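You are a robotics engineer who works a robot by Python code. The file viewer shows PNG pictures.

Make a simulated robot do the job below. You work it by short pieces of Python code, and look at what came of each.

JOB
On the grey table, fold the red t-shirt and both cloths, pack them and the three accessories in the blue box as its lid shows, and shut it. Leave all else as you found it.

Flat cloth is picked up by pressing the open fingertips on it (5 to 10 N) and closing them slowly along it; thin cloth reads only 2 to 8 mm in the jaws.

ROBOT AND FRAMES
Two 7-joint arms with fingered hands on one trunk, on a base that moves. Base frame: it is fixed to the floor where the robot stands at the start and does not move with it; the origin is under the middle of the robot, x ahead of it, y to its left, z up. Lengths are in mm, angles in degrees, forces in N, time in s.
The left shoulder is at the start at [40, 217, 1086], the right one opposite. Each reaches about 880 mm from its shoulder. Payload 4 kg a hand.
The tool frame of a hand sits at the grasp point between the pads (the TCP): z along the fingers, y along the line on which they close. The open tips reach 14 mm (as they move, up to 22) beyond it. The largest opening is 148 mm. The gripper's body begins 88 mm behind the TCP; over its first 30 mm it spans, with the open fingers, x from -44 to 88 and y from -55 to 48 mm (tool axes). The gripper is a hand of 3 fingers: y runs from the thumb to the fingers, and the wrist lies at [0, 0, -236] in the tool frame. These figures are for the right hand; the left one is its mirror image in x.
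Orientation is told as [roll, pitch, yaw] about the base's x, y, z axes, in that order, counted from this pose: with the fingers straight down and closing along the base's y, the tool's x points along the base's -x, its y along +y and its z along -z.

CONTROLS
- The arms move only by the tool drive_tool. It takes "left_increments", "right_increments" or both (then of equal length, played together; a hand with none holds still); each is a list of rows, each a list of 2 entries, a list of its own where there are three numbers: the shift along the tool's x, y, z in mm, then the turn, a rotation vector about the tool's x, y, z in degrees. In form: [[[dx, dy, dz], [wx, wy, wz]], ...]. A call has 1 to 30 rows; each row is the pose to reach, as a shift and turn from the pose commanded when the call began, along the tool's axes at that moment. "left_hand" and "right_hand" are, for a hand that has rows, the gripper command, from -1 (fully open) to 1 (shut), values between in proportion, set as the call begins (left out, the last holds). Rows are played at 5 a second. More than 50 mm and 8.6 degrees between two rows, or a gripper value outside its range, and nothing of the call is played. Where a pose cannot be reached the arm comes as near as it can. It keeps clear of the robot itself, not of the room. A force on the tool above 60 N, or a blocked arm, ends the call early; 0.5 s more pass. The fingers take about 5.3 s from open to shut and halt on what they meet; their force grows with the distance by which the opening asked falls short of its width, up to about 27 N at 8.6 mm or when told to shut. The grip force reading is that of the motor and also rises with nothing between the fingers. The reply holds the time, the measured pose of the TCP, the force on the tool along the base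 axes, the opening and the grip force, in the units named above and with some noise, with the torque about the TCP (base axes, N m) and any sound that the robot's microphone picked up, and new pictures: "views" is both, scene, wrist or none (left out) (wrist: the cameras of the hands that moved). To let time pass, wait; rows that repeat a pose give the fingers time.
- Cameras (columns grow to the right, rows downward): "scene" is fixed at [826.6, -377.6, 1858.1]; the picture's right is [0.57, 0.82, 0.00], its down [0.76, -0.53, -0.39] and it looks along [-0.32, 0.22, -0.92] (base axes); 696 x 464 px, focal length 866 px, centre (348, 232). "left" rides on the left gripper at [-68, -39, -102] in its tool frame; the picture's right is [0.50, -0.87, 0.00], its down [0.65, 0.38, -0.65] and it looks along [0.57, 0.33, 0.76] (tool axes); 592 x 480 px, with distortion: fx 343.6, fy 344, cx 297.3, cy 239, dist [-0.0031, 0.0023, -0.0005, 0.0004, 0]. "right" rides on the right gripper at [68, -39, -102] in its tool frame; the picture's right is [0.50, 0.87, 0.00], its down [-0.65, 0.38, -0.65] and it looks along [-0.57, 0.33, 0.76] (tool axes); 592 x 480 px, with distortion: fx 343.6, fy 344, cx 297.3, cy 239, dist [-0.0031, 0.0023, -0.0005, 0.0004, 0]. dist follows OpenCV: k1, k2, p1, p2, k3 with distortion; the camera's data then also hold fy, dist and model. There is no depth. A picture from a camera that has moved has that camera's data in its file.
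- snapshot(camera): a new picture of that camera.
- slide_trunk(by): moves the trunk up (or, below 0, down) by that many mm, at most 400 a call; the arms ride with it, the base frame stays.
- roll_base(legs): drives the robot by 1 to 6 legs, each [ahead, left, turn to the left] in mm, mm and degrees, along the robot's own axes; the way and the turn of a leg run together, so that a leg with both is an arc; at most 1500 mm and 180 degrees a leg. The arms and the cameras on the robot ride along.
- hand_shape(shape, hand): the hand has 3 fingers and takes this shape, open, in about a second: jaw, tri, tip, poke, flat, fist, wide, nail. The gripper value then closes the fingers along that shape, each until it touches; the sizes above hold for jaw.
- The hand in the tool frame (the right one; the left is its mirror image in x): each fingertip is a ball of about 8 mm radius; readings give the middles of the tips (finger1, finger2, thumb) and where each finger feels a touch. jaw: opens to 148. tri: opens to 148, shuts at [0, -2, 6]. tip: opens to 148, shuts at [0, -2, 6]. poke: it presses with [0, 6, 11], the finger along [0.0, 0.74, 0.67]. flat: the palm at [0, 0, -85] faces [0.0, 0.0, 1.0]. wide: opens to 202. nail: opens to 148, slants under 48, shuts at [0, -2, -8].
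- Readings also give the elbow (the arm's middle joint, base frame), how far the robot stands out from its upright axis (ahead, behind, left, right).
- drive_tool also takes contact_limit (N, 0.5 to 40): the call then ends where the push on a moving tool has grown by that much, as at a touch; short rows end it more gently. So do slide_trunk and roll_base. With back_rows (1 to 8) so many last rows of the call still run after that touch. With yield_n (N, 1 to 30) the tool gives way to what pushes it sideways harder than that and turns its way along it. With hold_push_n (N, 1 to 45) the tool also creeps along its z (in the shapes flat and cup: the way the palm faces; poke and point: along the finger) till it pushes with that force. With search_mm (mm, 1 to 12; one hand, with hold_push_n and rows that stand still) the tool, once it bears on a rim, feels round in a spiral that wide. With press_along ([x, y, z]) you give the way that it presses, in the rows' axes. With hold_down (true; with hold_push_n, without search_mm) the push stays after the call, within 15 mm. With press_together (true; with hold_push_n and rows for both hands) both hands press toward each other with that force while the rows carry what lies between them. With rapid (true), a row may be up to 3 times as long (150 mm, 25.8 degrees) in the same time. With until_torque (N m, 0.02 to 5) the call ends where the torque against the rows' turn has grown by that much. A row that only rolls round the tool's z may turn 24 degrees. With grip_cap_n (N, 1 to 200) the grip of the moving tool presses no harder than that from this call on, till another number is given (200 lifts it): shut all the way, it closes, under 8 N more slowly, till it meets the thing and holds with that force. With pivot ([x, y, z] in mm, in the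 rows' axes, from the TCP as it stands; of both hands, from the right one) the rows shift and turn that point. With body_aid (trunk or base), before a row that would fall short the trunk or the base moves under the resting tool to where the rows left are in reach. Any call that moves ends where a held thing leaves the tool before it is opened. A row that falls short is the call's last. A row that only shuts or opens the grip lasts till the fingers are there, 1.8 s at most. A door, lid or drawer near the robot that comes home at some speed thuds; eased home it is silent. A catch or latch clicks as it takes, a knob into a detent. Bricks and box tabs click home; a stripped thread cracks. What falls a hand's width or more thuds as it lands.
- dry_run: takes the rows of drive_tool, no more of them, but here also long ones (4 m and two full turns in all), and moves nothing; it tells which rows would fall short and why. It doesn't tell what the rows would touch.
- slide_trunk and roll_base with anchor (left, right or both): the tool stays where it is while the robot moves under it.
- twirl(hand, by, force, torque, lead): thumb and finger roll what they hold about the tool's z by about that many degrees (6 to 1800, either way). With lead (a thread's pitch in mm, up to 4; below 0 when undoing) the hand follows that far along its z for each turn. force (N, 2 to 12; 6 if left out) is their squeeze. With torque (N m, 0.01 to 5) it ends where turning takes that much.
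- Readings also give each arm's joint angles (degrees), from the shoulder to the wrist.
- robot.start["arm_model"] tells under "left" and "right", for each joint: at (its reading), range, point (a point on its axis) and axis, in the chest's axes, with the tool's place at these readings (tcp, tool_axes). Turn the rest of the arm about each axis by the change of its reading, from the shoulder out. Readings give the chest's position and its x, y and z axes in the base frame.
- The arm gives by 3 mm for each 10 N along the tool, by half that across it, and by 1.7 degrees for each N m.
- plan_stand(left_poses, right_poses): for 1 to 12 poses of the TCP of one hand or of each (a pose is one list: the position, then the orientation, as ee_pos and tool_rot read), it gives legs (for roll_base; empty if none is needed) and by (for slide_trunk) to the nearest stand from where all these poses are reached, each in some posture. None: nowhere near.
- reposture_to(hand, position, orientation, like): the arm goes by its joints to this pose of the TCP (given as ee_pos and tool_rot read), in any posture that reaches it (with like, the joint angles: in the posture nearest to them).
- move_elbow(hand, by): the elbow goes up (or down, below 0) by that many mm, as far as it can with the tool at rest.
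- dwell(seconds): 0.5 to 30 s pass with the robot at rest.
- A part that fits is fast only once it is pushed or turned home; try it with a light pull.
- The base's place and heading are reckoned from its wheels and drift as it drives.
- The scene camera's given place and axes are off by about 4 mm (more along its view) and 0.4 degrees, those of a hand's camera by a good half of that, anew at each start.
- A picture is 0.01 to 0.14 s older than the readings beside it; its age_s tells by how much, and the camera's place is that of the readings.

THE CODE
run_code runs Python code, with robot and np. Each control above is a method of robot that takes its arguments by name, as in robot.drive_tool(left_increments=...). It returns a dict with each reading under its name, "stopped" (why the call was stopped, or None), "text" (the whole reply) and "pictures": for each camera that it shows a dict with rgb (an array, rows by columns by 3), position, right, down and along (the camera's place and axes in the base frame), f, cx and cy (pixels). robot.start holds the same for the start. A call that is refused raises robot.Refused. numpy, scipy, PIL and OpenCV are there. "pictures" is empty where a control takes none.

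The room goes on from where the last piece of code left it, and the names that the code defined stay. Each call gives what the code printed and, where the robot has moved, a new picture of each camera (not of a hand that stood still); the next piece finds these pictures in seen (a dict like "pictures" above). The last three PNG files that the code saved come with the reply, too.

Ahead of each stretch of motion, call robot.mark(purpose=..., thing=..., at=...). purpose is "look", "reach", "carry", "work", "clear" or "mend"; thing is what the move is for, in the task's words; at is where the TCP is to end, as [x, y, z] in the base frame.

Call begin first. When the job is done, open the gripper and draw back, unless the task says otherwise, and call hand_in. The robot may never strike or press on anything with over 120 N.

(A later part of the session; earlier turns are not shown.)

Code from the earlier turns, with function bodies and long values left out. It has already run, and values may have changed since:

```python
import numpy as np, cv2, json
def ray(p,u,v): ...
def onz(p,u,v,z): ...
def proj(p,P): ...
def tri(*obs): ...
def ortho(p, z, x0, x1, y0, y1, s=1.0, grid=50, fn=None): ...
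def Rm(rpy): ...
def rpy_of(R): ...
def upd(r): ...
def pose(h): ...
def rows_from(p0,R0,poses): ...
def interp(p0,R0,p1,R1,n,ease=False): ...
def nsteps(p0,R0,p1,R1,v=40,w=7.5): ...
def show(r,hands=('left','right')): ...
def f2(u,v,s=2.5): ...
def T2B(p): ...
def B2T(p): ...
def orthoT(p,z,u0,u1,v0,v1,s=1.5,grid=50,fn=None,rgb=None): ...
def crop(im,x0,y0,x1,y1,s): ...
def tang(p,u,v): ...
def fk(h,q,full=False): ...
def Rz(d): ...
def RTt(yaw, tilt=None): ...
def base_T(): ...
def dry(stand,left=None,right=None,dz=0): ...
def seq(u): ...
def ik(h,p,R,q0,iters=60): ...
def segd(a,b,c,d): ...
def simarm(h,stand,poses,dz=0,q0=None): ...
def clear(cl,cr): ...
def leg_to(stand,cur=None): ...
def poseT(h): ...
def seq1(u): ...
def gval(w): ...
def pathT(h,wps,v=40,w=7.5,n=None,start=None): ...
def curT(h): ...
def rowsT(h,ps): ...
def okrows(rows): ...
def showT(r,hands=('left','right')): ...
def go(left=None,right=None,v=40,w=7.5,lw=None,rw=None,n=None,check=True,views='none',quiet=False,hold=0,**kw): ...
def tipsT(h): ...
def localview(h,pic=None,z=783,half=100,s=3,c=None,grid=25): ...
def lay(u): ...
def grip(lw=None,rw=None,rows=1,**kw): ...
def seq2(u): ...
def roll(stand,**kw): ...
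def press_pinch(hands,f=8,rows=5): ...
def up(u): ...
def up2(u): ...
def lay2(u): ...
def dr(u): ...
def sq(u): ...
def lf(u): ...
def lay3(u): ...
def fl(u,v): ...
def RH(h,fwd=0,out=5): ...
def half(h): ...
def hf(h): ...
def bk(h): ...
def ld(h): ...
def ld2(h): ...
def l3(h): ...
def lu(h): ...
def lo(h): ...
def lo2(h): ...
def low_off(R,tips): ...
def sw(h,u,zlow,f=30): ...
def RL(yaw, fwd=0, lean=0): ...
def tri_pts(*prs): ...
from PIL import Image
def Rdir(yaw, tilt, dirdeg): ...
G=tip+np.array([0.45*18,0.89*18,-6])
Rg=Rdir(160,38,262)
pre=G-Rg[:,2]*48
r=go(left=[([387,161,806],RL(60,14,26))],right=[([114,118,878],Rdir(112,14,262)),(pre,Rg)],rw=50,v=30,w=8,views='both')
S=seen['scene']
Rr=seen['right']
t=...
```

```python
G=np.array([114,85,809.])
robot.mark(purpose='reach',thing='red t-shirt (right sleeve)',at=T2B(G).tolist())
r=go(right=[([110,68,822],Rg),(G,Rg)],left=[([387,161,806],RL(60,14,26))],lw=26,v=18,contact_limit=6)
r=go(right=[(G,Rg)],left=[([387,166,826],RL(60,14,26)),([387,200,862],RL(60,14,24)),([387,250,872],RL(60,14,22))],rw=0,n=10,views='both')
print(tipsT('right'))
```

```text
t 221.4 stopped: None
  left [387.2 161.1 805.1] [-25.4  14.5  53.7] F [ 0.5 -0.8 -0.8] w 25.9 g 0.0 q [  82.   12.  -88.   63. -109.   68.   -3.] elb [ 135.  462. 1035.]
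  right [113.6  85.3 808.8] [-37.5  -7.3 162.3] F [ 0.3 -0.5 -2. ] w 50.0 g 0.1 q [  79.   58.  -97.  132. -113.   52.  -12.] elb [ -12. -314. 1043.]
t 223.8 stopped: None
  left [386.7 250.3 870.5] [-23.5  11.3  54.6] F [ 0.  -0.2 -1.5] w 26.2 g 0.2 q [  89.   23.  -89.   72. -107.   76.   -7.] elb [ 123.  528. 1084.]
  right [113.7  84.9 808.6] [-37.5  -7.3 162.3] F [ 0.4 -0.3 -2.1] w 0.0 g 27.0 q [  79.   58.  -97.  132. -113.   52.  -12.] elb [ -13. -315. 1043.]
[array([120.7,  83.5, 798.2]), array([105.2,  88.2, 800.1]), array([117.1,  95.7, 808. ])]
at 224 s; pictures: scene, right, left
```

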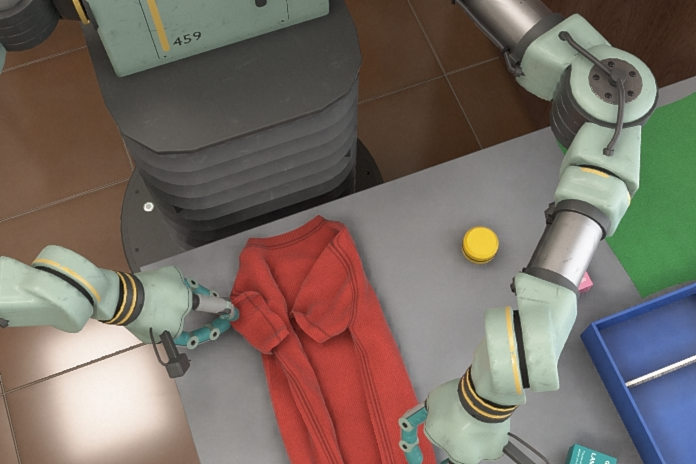

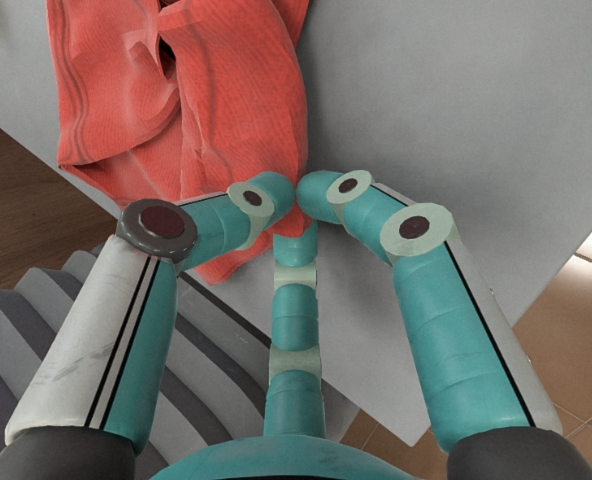

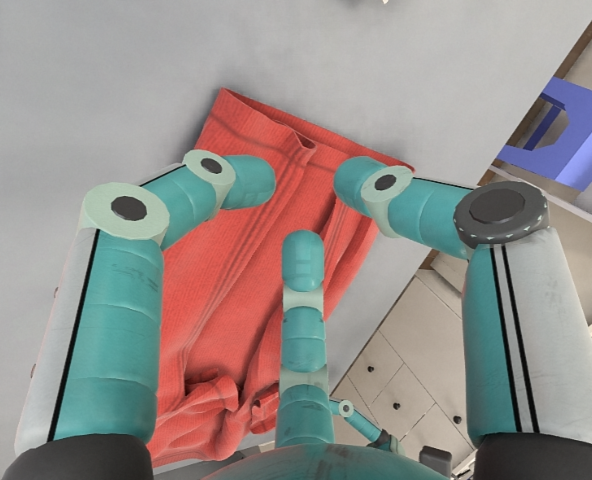

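```python
robot.mark(purpose='work',thing='red t-shirt (fold right sleeve in)',at=T2B([114,215,830]).tolist())
r=go(right=[([113,105,842],Rdir(155,24,262)),([113,150,860],Rdir(148,5,262)),([114,195,852],Rdir(142,14,105)),([114,215,836],Rdir(140,22,100))],v=22,w=7,views='both')
a=orthoT(r['pictures']['scene'],800,-20,330,30,330,2.5,25,fn='/tmp/a.png')
```

```text
t 226.6 stopped: None
  right [114.1 216.6 836.1] [ 14.3  16.6 142. ] F [ 1.  -0.1 -0.2] w 0.0 g 26.9 q [ 103.   -6. -110.  103. -113.  106.   20.] elb [ 128.   47. 1166.]
at 227 s; pictures: scene, right, a.png
```

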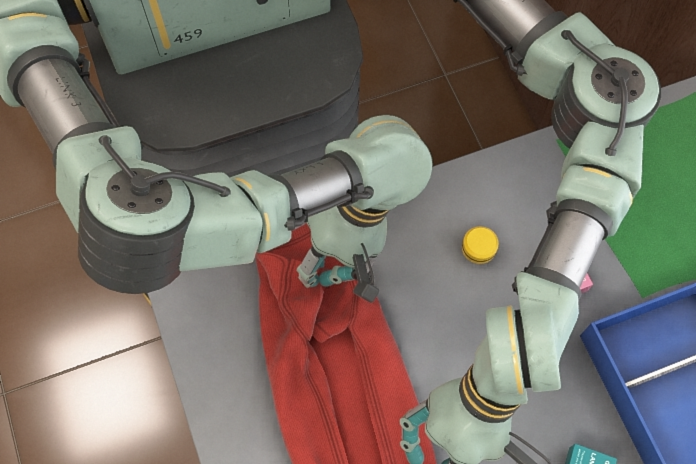

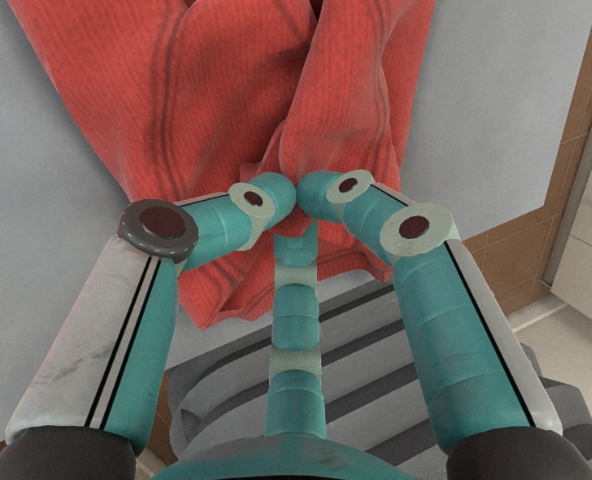

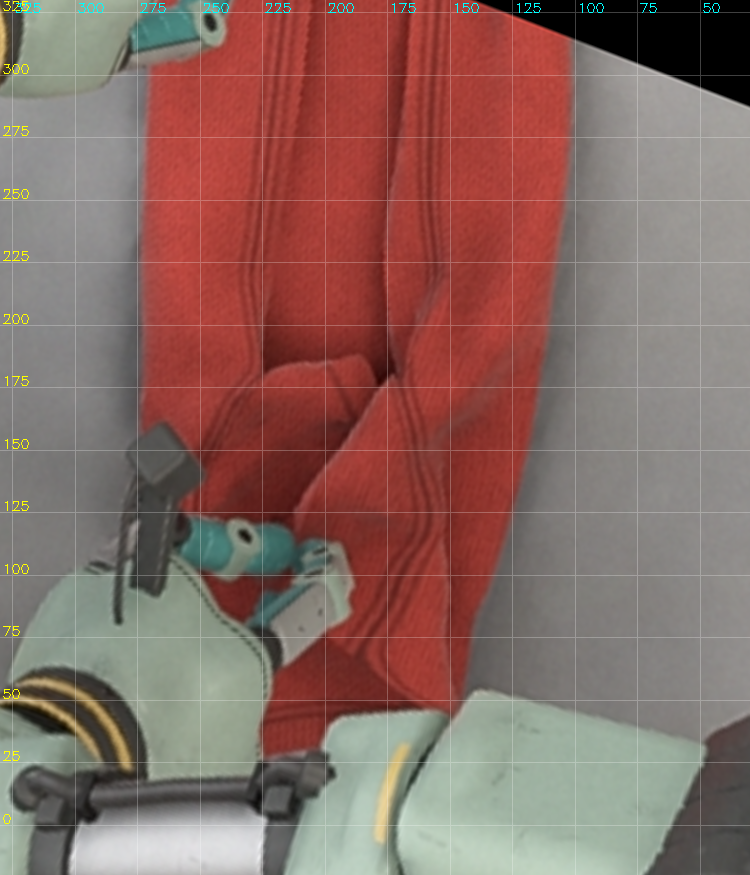

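```python
robot.mark(purpose='work',thing='red t-shirt (fold right sleeve in)',at=T2B([116,196,812]).tolist())
r=go(right=[([116,196,812],Rdir(140,18,110))],v=12,w=7,views='both',contact_limit=5)
a=orthoT(r['pictures']['scene'],795,-20,330,30,330,2.5,25,fn='/tmp/a.png')
```

```text
t 229.1 stopped: None
  right [116.  196.2 811.5] [  9.2  15.4 141.2] F [ 1.   0.8 -0.2] w 0.0 g 27.2 q [ 101.   -1. -112.  110. -119.  101.   27.] elb [ 136.   11. 1149.]
at 229 s; pictures: scene, right, a.png
```

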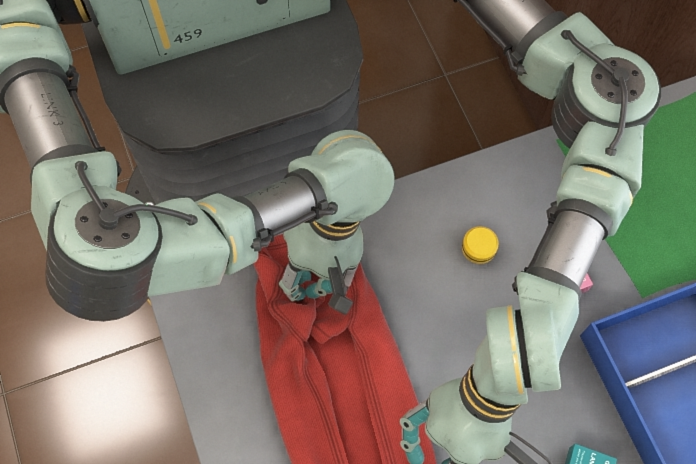

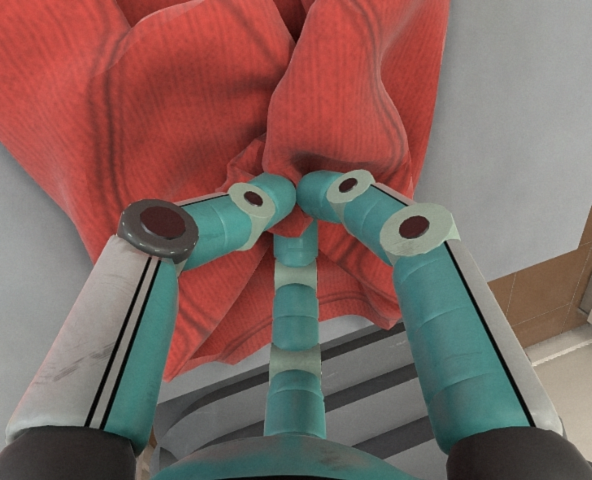

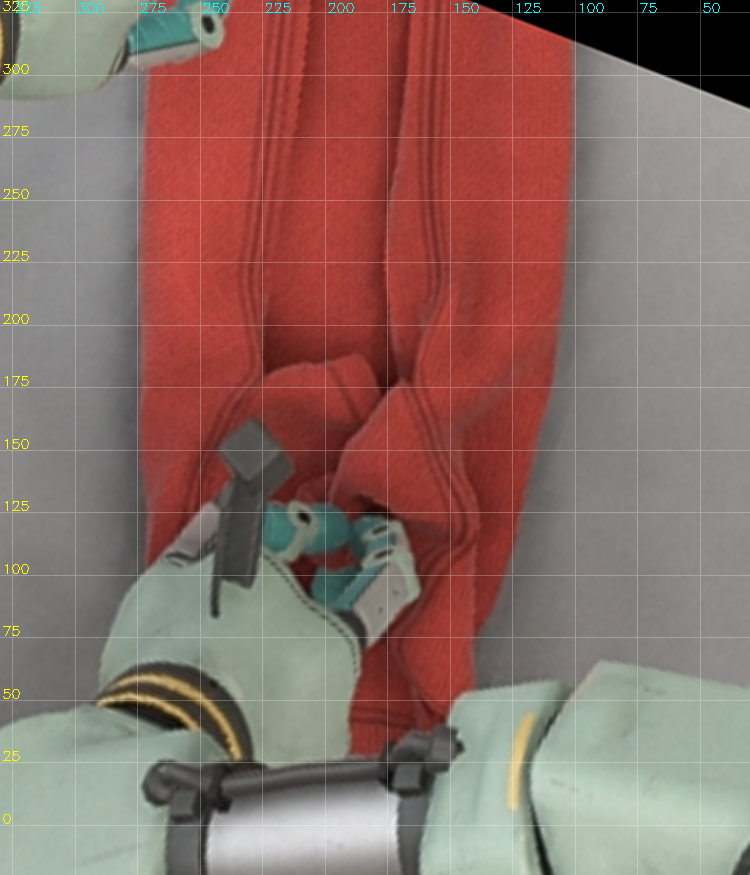

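```python
robot.mark(purpose='work',thing='red t-shirt (fold right sleeve in)',at=T2B([117,205,807]).tolist())
r=go(right=[([117,205,807],Rdir(140,18,110))],v=12,contact_limit=5)
robot.mark(purpose='clear',thing='red t-shirt',at=T2B([125,205,850]).tolist())
r=grip(rw=26,rows=1)
robot.mark(purpose='reach',thing='red t-shirt (hem corners)',at=T2B([385,112,860]).tolist())
r=go(right=[([118,208,835],Rdir(140,18,110)),([160,190,872],RL(130,8,8)),([280,140,878],RL(115,10,-5)),([380,112,858],RL(105,10,-10))],left=[([382,240,858],RL(75,10,12))],rw=40,lw=40,v=35,views='both')
P=r['pictures']
a=orthoT(P['scene'],795,-20,330,30,330,2.5,25)
b=orthoT(P['left'],787,200,470,30,330,2.5,25);c=orthoT(P['right'],787,200,470,30,330,2.5,25)
Image.fromarray(a).save('/tmp/a.png');Image.fromarray(np.hstack([b,c])).save('/tmp/b.png')
```

```text
t 230.1 stopped: None
  right [117.5 204.7 806.8] [  9.2  15.4 141.2] F [ 0.7 -0.2  0.8] w 0.0 g 26.7 q [ 100.   -2. -112.  108. -119.  101.   26.] elb [ 136.   21. 1145.]
t 231.6 stopped: None
  right [117.5 205.  806.4] [  9.2  15.4 141.2] F [ 0.9  0.  -0.3] w 24.0 g 4.3 q [ 100.   -2. -112.  108. -119.  101.   26.] elb [ 136.   21. 1145.]
t 235.4 stopped: None
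  left [383.  239.9 856.3] [-12.8   8.9  72.8] F [-0.1 -0.4 -0.2] w 39.4 g 0.1 q [  92.   16.  -95.   65. -111.   84.    9.] elb [ 136.  482. 1101.]
  right [380.4 112.3 857.3] [-12.1  -6.9 106.6] F [-0.2  0.4 -1.4] w 39.7 g 0.1 q [  94.   20.  -98.   69. -110.   84.    8.] elb [ 129. -115. 1111.]
at 235 s; pictures: scene, right, left, a.png, b.png
```

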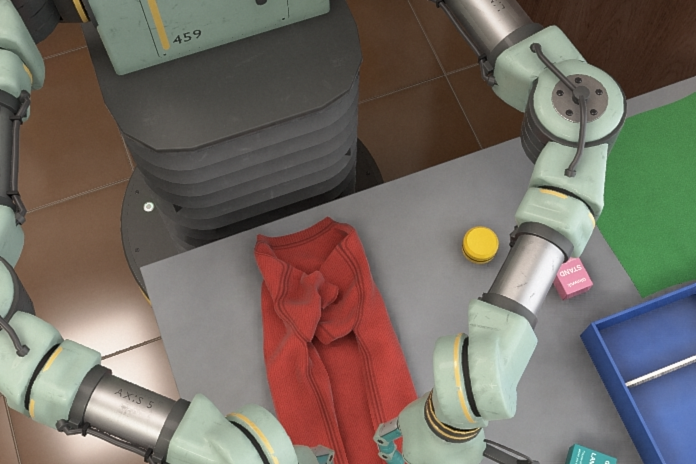

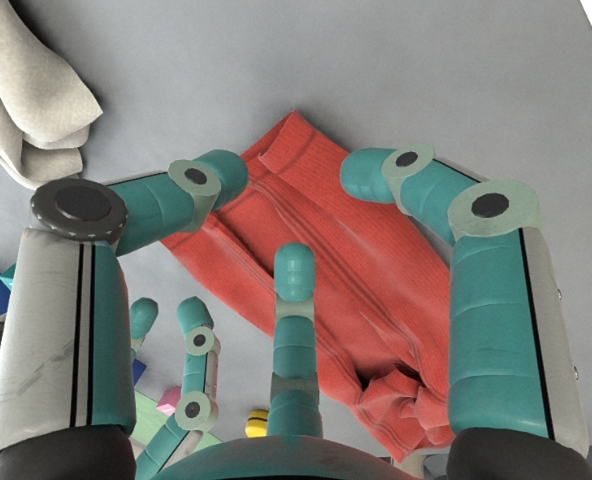

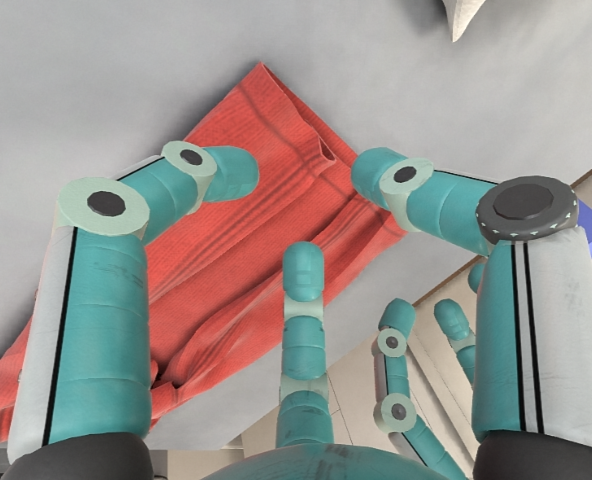

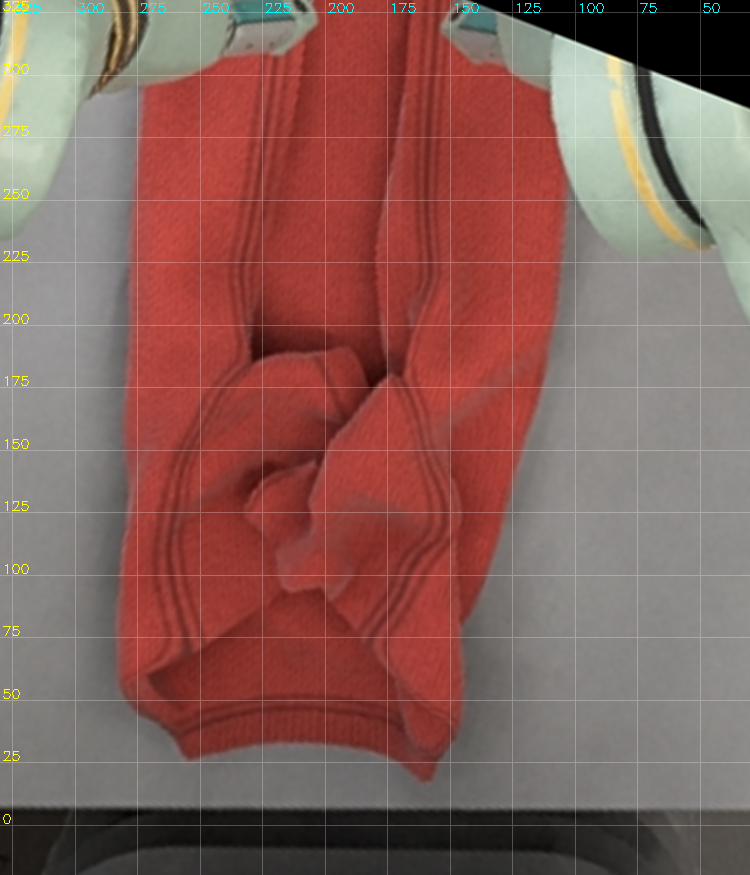

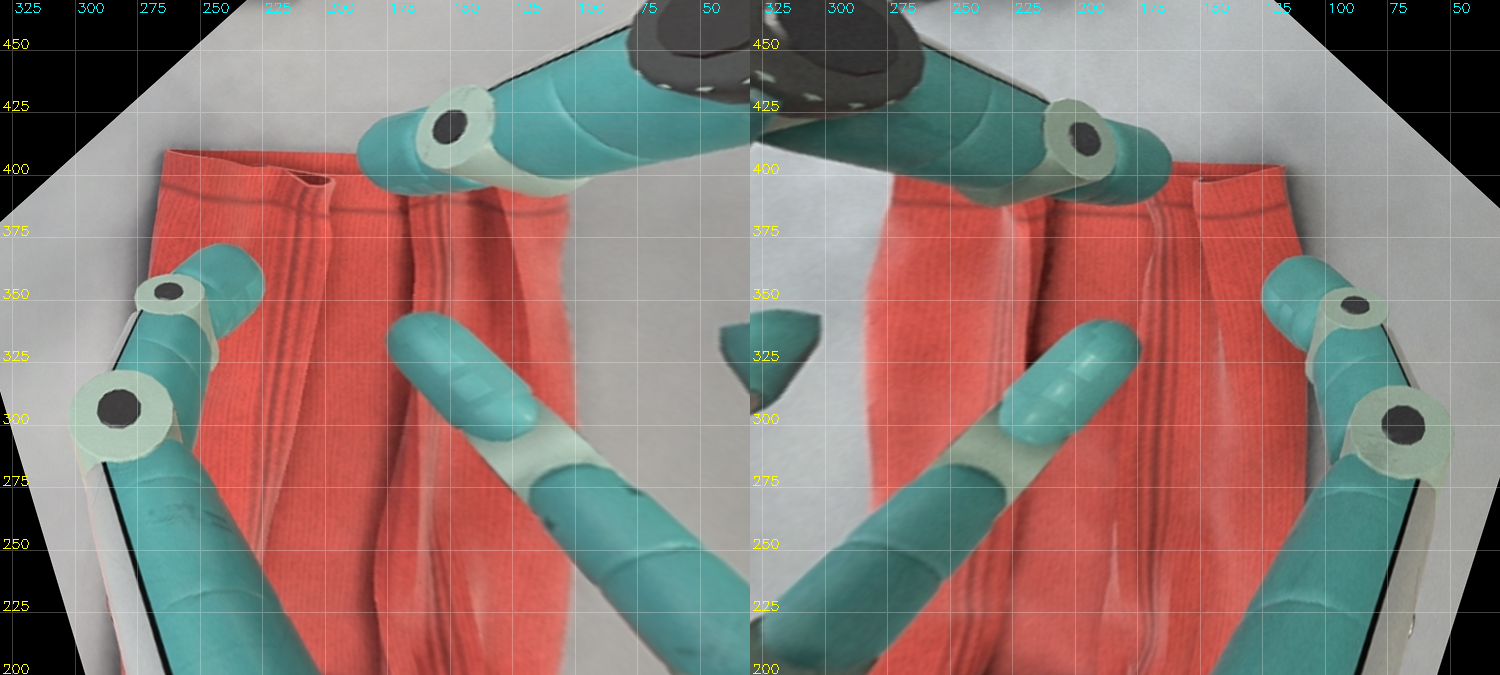

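```python
def triT(*a):
    t=tri(*a); return B2T(t[0]),t[1]
print(triT((P['left'],261,62),(P['right'],161,242)))
print(triT((P['right'],294,110),(P['left'],408,232)))
print(triT((P['right'],258,157),(P['left'],388,215)))
print(triT((P['right'],402,462),(P['scene'],350,226)))
print(tipsT('left'),tipsT('right'))
Image.fromarray(np.hstack([crop(P['left']['rgb'],220,40,440,260,3.5),crop(P['right']['rgb'],140,80,360,300,3.5)])).save('/tmp/a.png')
```

```text
(array([404.5, 264.6, 792. ]), [5.9, 5.9])
(array([398.9, 113.5, 794.9]), [5.3, 5.3])
(array([396.9, 144.8, 798.5]), [2.3, 2.3])
(array([ 57.7, 276.9, 810.4]), [1.6, 1.6])
[array([377.9, 264.3, 843.9]), array([363.7, 219.6, 850.6]), array([410.5, 230.8, 856.4])] [array([375.1,  87.5, 846.1]), array([361.5, 132.4, 852.4]), array([407.6, 120.6, 856.9])]
at 235 s; pictures: a.png
```

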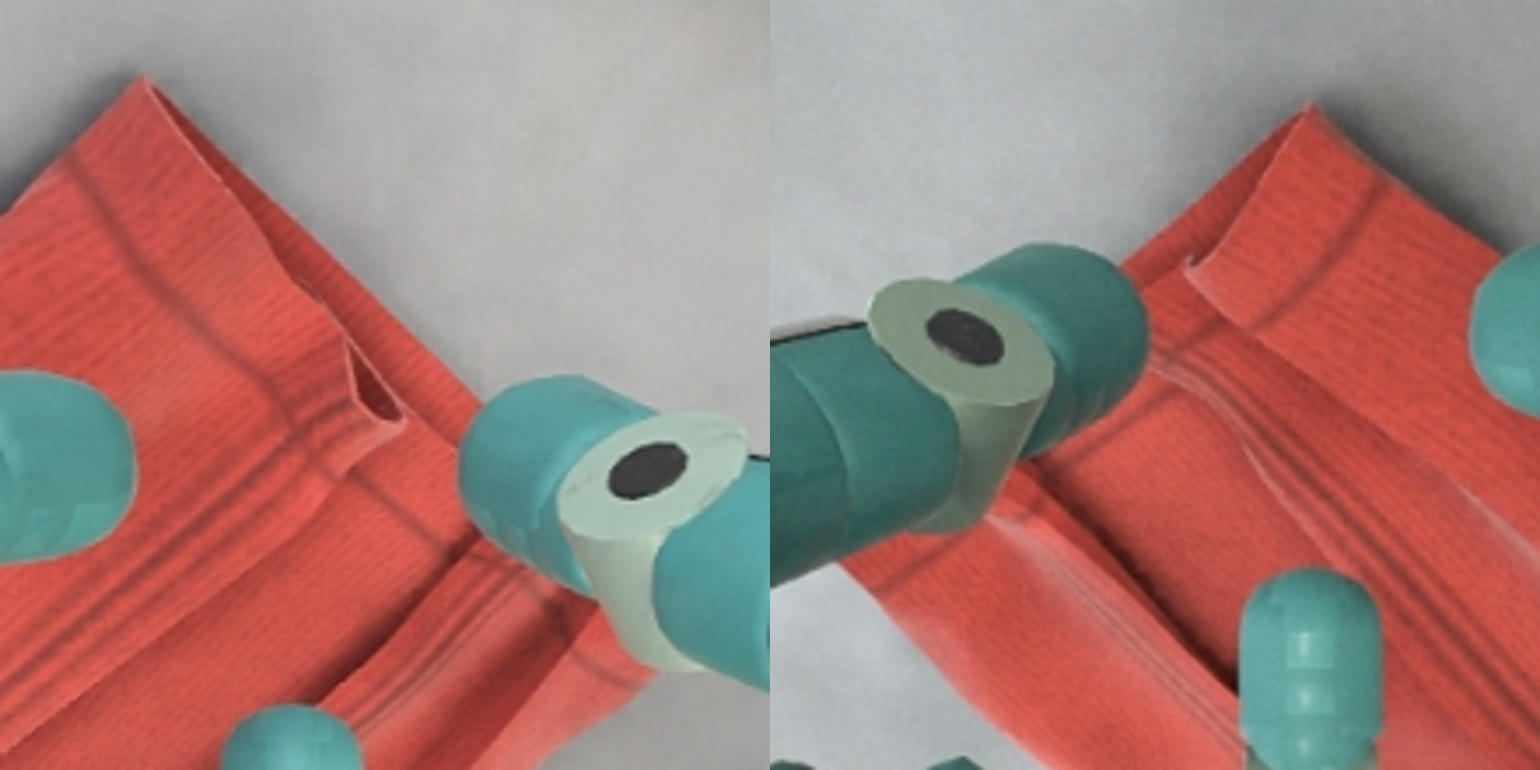

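```python
gl=np.array([394,252,806.]);gr=np.array([389,121,806.])
robot.mark(purpose='reach',thing='red t-shirt (hem corners)',at=T2B(gl).tolist())
r=go(left=[(gl,RL(75,4,6))],right=[(gr,RL(105,4,-6))],v=22)
print(tipsT('left'),tipsT('right'))
r=press_pinch(['left','right'],f=7,rows=5)
```

```text
t 236.5 stopped: None
  left [394.6 251.6 804.8] [-5.4  4.9 74.6] F [ 0.  -1.3 -0.7] w 39.4 g 0.1 q [  88.    7.  -99.   47. -109.   89.   -2.] elb [ 141.  430. 1079.]
  right [389.  121.6 805.8] [ -5.5  -4.9 105.5] F [ 0.3  0.3 -1.1] w 39.7 g 0.0 q [  90.   11. -101.   52. -107.   88.   -0.] elb [ 139.  -61. 1084.]
[array([387.9, 277.1, 795.5]), array([374.9, 231.6, 799.1]), array([422. , 243.1, 801.1])] [array([382.6,  96.2, 796.8]), array([369.8, 141.6, 801.5]), array([416. , 129.6, 802.1])]
t 238.1 stopped: None
  left [395.  251.1 798. ] [-5.4  4.7 74.7] F [-0.3  1.3  7.6] w 40.8 g 0.0 q [  88.    6.  -99.   45. -109.   89.   -3.] elb [ 142.  424. 1073.]
  right [389.8 122.9 797.9] [ -5.5  -4.7 105.4] F [-1.5 -1.6  9.1] w 40.8 g 0.0 q [  88.   10. -101.   50. -107.   87.   -1.] elb [ 140.  -55. 1078.]
t 240.6 stopped: None
  left [395.9 249.6 796.8] [-5.4  4.9 74.6] F [ 1.4 -1.1  5.8] w 1.1 g 27.2 q [  88.    6.  -99.   45. -109.   89.   -3.] elb [ 142.  424. 1072.]
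  right [391.1 123.1 796.5] [ -5.7  -4.8 105.5] F [1.3 0.3 4.6] w 2.2 g 27.3 q [  88.   10. -101.   50. -108.   87.   -1.] elb [ 140.  -56. 1077.]
[[[-8.0, 8.4, 5.9], [10.8, 6.9, 4.3], [0.1, -4.0, 5.9]], [[7.4, 7.3, 6.4], [-9.2, 4.3, 1.7], [-0.1, -5.5, 6.4]]]
at 241 s; pictures: scene, right, left
```

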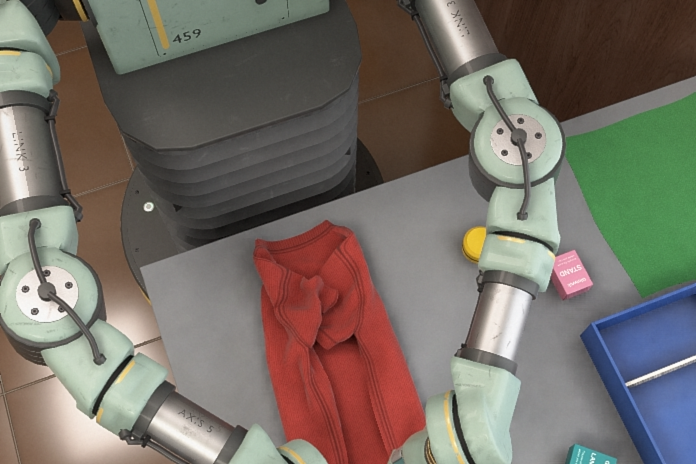

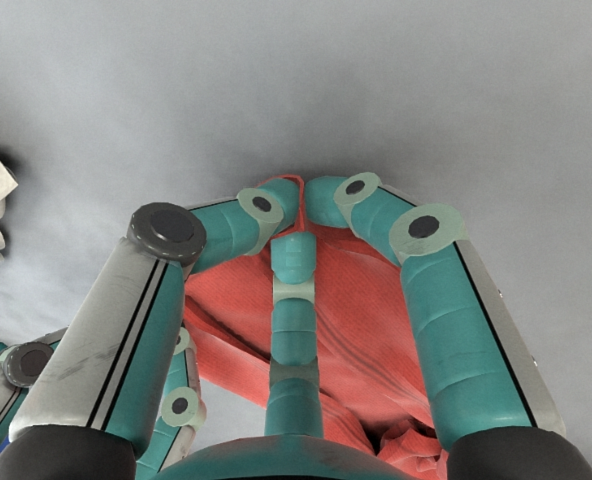

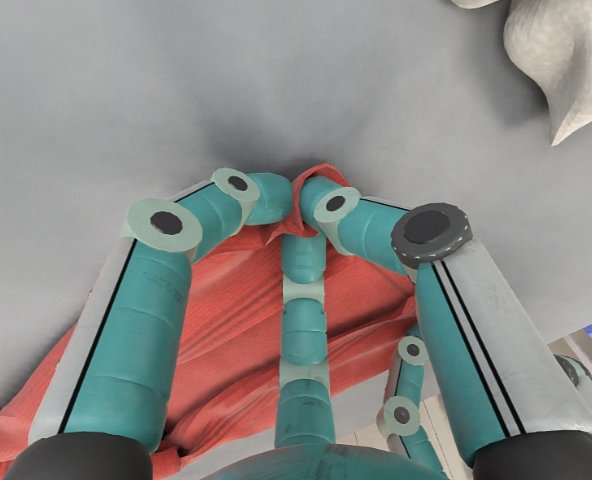

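```python
robot.mark(purpose='work',thing='red t-shirt (fold in half)',at=T2B([130,258,905]).tolist())
def pair(u,z,fwd,dv=0,half=65,c=186.5,ln=7): return ([u,c+half+dv,z],RL(75,fwd,ln)),([u-3,c-half+dv,z],RL(105,fwd,-ln))
W=[pair(388,825,8),pair(365,865,18,2),pair(330,900,30,5)]
r=go(left=[w[0] for w in W],right=[w[1] for w in W],v=25,views='both')
if r['stopped']: r=go(left=[w[0] for w in W[1:]],right=[w[1] for w in W[1:]],v=25,views='both')
P=r['pictures']; Image.fromarray(np.hstack([P['left']['rgb'],P['right']['rgb']])).save('/tmp/a.png')
W2=[pair(130,900,30,5),pair(85,868,45,10),pair(48,825,58,14)]
print(dry((-466,198.5,0),left=[w[0] for w in W2],right=[w[1] for w in W2]))
```

```text
t 242.7 stopped: None
  left [329.4 257.2 896.8] [-30.6  -1.5  73.7] F [ 0.   1.2 -0.4] w 0.8 g 26.9 q [  98.   26. -100.  104. -137.   82.   44.] elb [ 114.  546. 1138.]
  right [326.4 126.4 896.1] [-30.4   1.4 106.2] F [ 1.2  0.8 -2.1] w 1.9 g 26.8 q [ 100.   27. -102.  105. -136.   81.   44.] elb [ 109. -162. 1143.]
left hand would fall short: row 3 (row 3: joint 5 at its end (1 is at the shoulder); short by 55.0 mm and 12.0 degrees; another posture of the arm reaches the last pose; with body_aid the robot looks for a place from which the rows are in reach) | right hand would fall short: row 3 (row 3: joint 5 at its end (1 is at the shoulder); short by 56.0 mm and 13.0 degrees; another posture of the arm reaches the last pose; with body_aid the robot looks for a place from which the rows are in reach)
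at 243 s; pictures: scene, right, left, a.png
```

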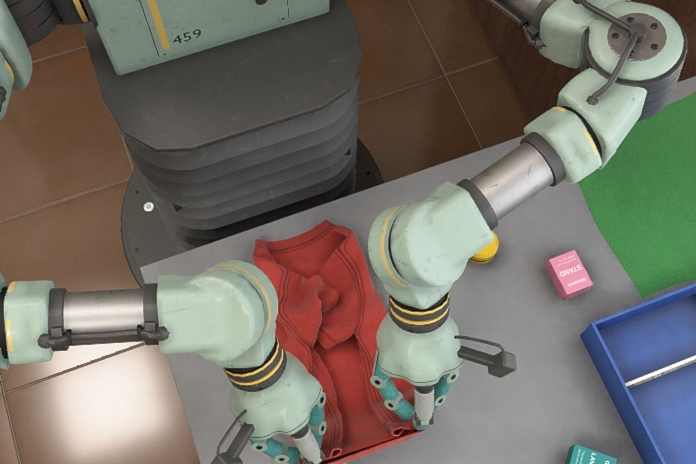

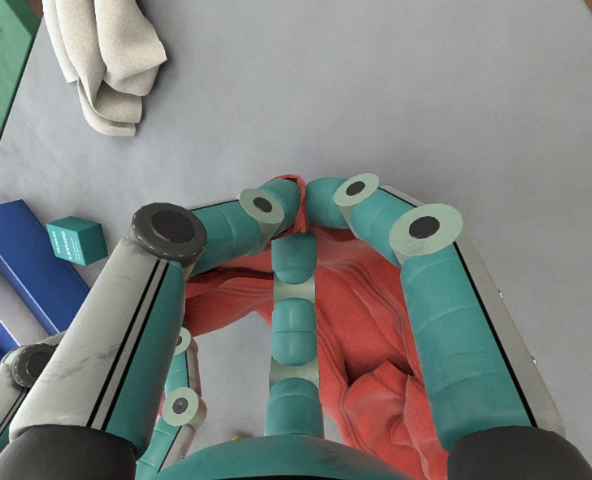

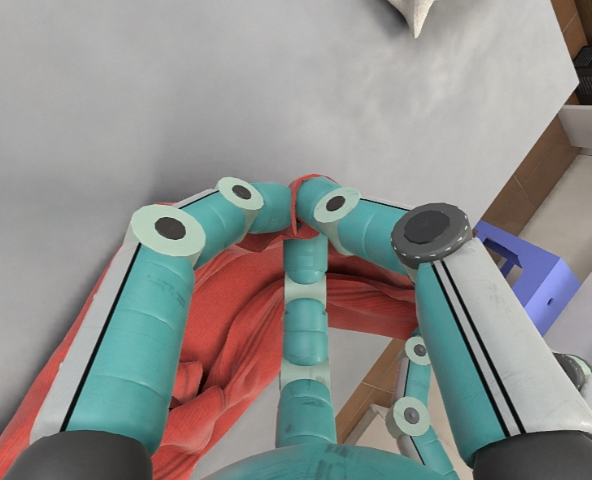

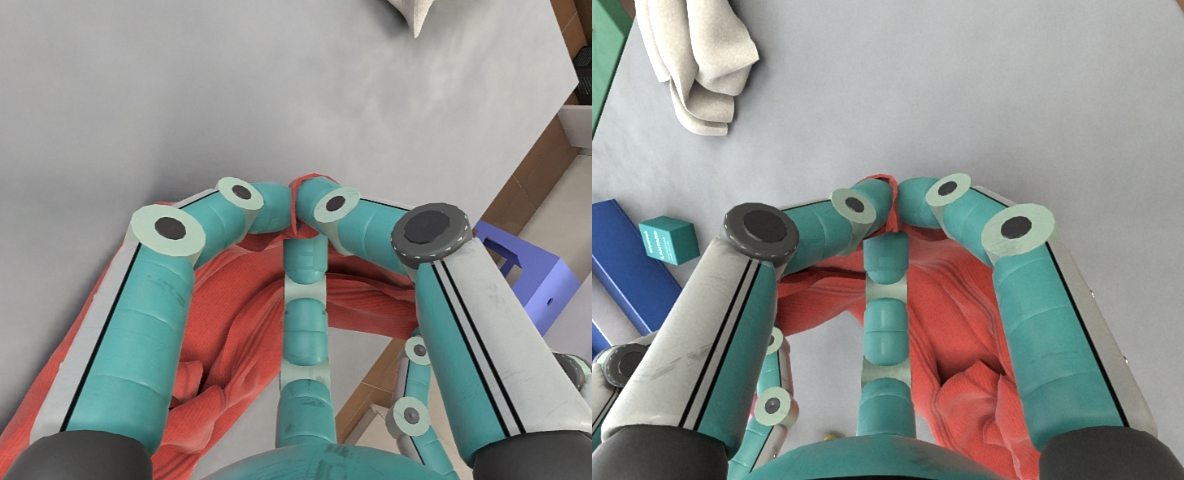

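```python
for su in(-466,-500,-530):
  for fw in(45,52,60):
    W2=[pair(330+su+266,885,32,5),pair(70,855,(32+fw)/2+3,10),pair(45,822,fw,14)]
    print(su,fw,dry((su,198.5,0),left=[w[0] for w in W2],right=[w[1] for w in W2])[:110])
```

```text
-466 45 left hand would fall short: row 3 (row 3: joint 5 at its end (1 is at the shoulder); short by 29.0 mm and 3.0 
-466 52 left hand would fall short: row 2, 3 (row 2: joint 5 at its end (1 is at the shoulder); short by 6.0 mm and 1.
-466 60 left hand would fall short: row 2, 3 (row 2: joint 5 at its end (1 is at the shoulder); short by 17.0 mm and 4
-500 45 left hand would fall short: row 3 (row 3: joint 5 at its end (1 is at the shoulder); short by 18.0 mm and 2.0 
-500 52 left hand would fall short: row 3 (row 3: joint 5 at its end (1 is at the shoulder); short by 39.0 mm and 7.0 
-500 60 left hand would fall short: row 2, 3 (row 2: joint 5 at its end (1 is at the shoulder); short by 6.0 mm and 3.
-530 45 every row is in reach
-530 52 left hand would fall short: row 3 (row 3: joint 5 at its end (1 is at the shoulder); short by 31.0 mm and 5.0 
-530 60 left hand would fall short: row 3 (row 3: joint 5 at its end (1 is at the shoulder); short by 42.0 mm and 12.0
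at 243 s; pictures: scene
```

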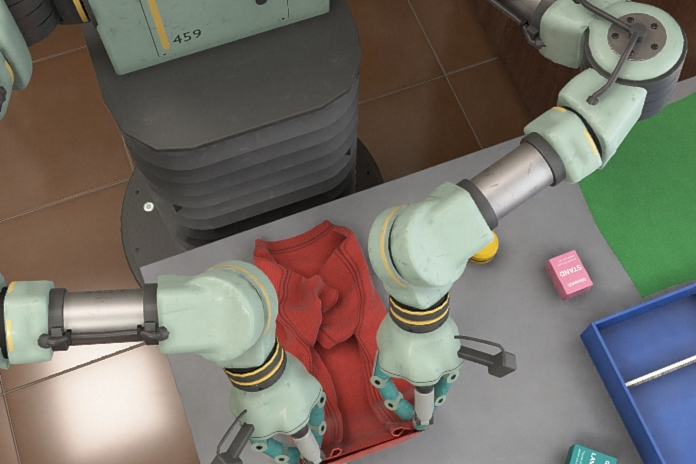

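```python
print(robot.start['arm_model']['left'].keys() if isinstance(robot.start['arm_model']['left'],dict) else '')
try: print([j['range'] for j in robot.start['arm_model']['left']['joints']],[j['range'] for j in robot.start['arm_model']['right']['joints']])
except Exception as e: print(e)
for su in(-466,-510):
 for dz in(0,-60,-120):
  for ln in(7,16):
   out=[]
   for fw in(45,52,60,68):
    W2=[pair(330+su+266,885,32,5),pair(70,855,(32+fw)/2+3,10,ln=(7+ln)/2),pair(45,822,fw,14,ln=ln)]
    out.append('ok' if 'short' not in dry((su,198.5,0),left=[w[0] for w in W2],right=[w[1] for w in W2],dz=dz) else '--')
   print(su,dz,ln,out)
```

```text
dict_keys(['at', 'range', 'point', 'axis', 'slides', 'tcp', 'tool_axes'])
'joints'
-466 0 7 ['--', '--', '--', '--']
-466 0 16 ['--', '--', '--', '--']
-466 -60 7 ['ok', '--', '--', '--']
-466 -60 16 ['--', '--', '--', '--']
-466 -120 7 ['ok', 'ok', '--', '--']
-466 -120 16 ['ok', '--', '--', '--']
-510 0 7 ['--', '--', '--', '--']
-510 0 16 ['--', '--', '--', '--']
-510 -60 7 ['ok', '--', '--', '--']
-510 -60 16 ['ok', '--', '--', '--']
-510 -120 7 ['ok', 'ok', '--', '--']
-510 -120 16 ['ok', '--', '--', '--']
at 243 s; pictures: scene
```

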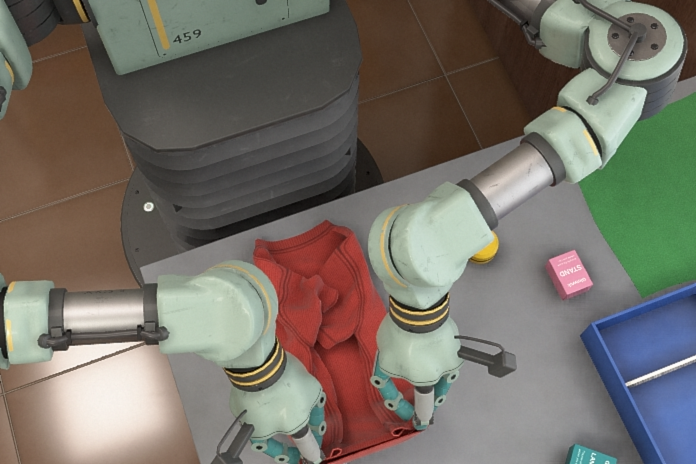

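```python
robot.mark(purpose='work',thing='red t-shirt (fold in half)',at=T2B([80,258,885]).tolist())
W=[pair(322,884,33,6)]
r=go(left=[w[0] for w in W],right=[w[1] for w in W],v=25,quiet=True)
r=roll((-496,198.5,0))
a=orthoT(r['pictures']['scene'],795,-40,330,30,330,2.5,25,fn='/tmp/a.png')
for fw in(40,45,50):
    W2=[pair(68,855,(33+fw)/2+3,10),pair(45,822,fw,14)]
    print(fw,dry(None,left=[w[0] for w in W2],right=[w[1] for w in W2])[:110])
```

```text
t 246.1 stopped: None
  left [ 92.  260.2 880.2] [-33.3  -2.3  74. ] F [ 0.3  0.9 -0.2] w 0.8 g 26.9 q [  97.   27. -102.  108. -144.   82.   49.] elb [-118.  553. 1127.]
  right [ 89.5 129.6 879.6] [-33.2   2.2 106.4] F [ 0.6  0.4 -2.9] w 1.9 g 26.8 q [  98.   28. -103.  109. -143.   81.   50.] elb [-118. -163. 1132.]
base [-494.8  193.9    0.2]
40 every row is in reach
45 left hand would fall short: row 2 (row 2: joint 5 at its end (1 is at the shoulder); short by 20.0 mm and 2.0 
50 left hand would fall short: row 2 (row 2: joint 5 at its end (1 is at the shoulder); short by 37.0 mm and 5.0
at 247 s; pictures: scene, right, left, a.png
```

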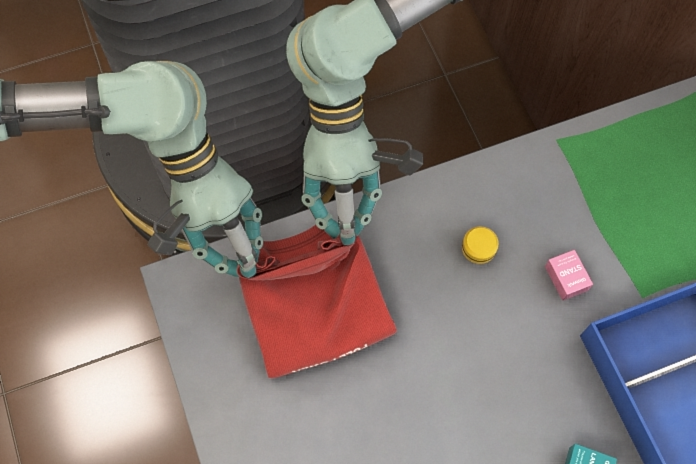

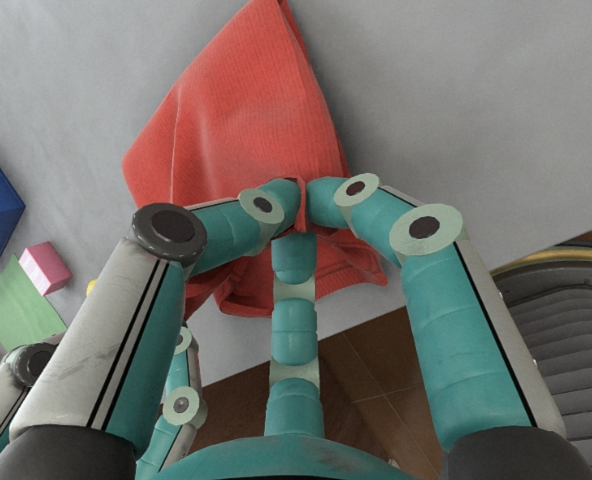

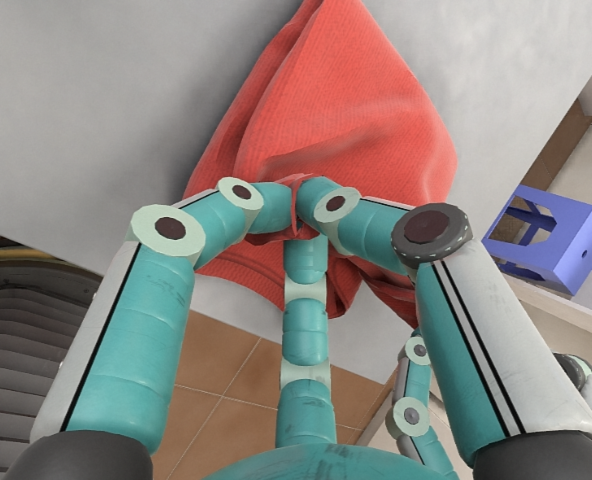

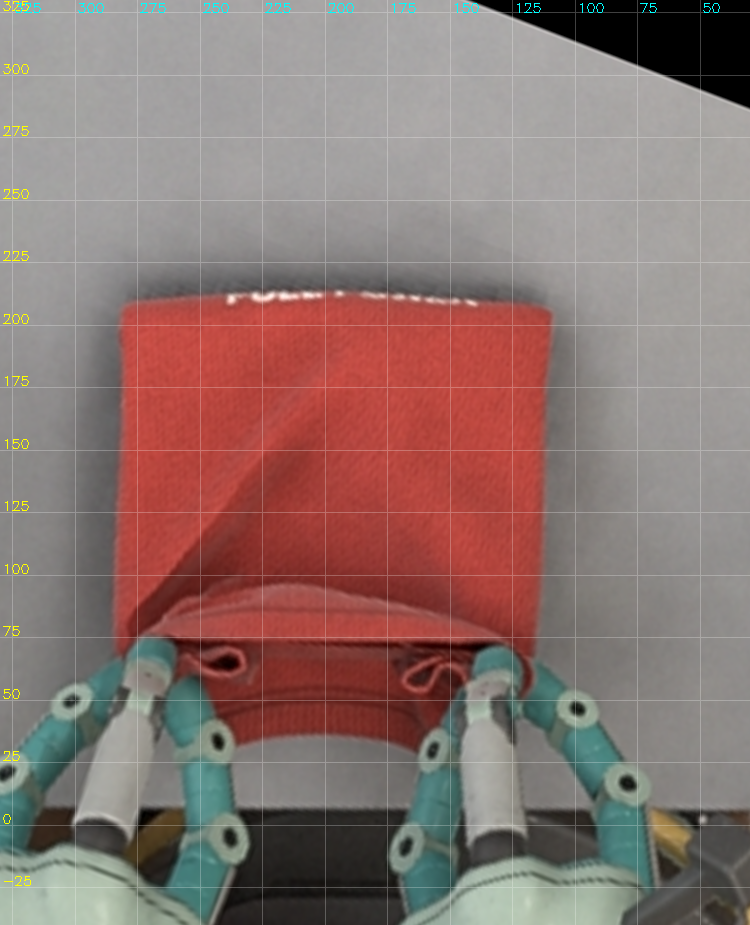

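```python
robot.mark(purpose='work',thing='red t-shirt (fold in half)',at=T2B([62,262,815]).tolist())
W=[pair(76,855,37,10),pair(62,816,41,12)]
r=go(left=[w[0] for w in W],right=[w[1] for w in W],v=18,views='both')
a=orthoT(r['pictures']['scene'],800,-40,280,30,330,2.5,25,fn='/tmp/a.png')
```

```text
t 248.4 stopped: None
  left [ 61.5 263.  816.8] [-41.5  -4.7  74.1] F [1.  1.3 0.3] w 0.8 g 27.4 q [  99.   23. -122.  118. -165.   76.   78.] elb [-111.  535. 1134.]
  right [ 58.4 133.8 816.7] [-41.4   4.4 105.8] F [ 0.9  0.4 -1.6] w 1.9 g 27.1 q [ 100.   22. -124.  119. -165.   76.   80.] elb [-108. -134. 1140.]
at 248 s; pictures: scene, right, left, a.png
```

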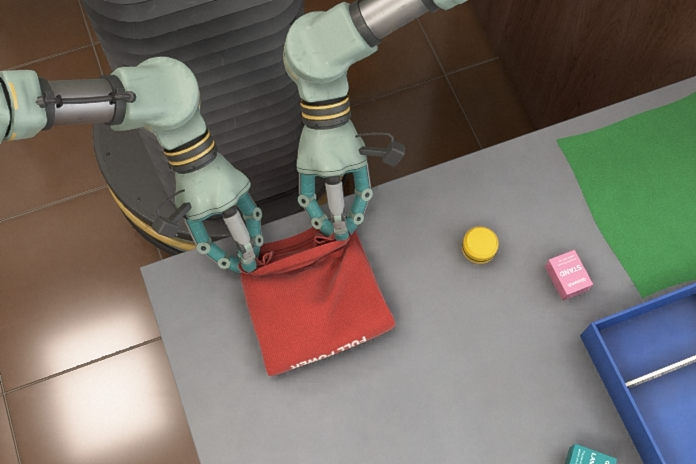

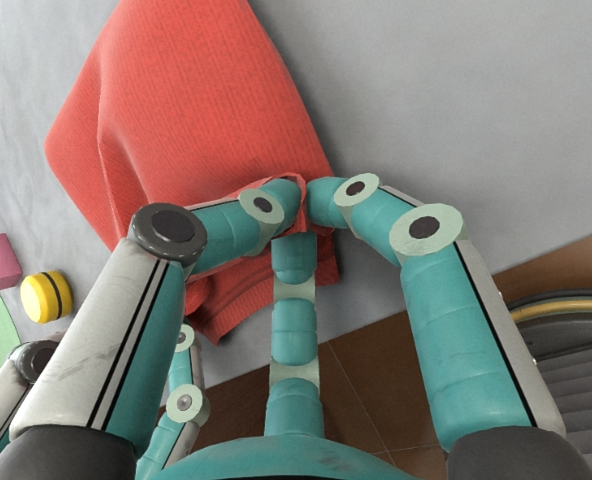

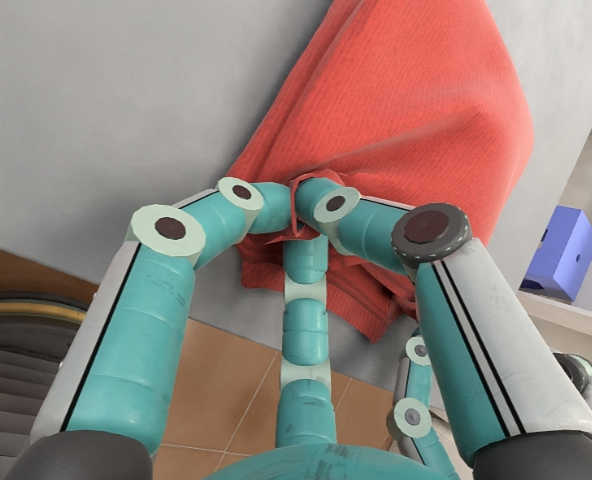

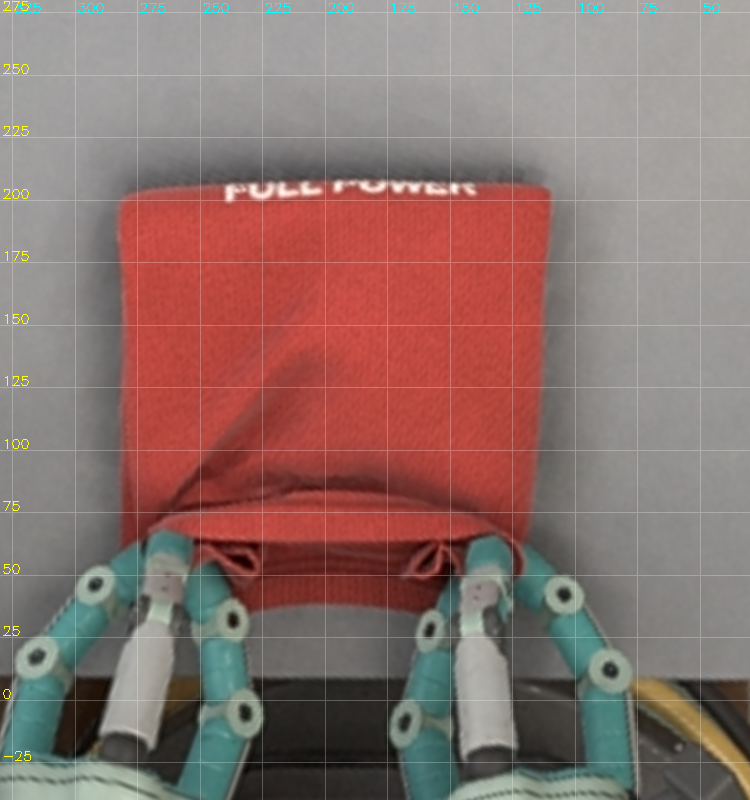

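```python
P=r['pictures']
Image.fromarray(crop(P['scene']['rgb'],220,200,420,390,5)).save('/tmp/a.png')
Image.fromarray(np.hstack([crop(P['left']['rgb'],180,60,460,350,2.8),crop(P['right']['rgb'],130,60,410,350,2.8)])).save('/tmp/b.png')
print(triT((P['scene'],395,326),(P['right'],45,145)))
print(triT((P['scene'],268,375),(P['left'],533,140)))
print(triT((P['left'],376,342),(P['right'],215,344)))
```

```text
(array([201.7, 281.7, 811. ]), [3.8, 3.8])
(array([204.9, 111.2, 799.6]), [1.9, 1.9])
(array([ 32.7, 200.3, 824.1]), [1.4, 1.4])
at 248 s; pictures: a.png, b.png
```

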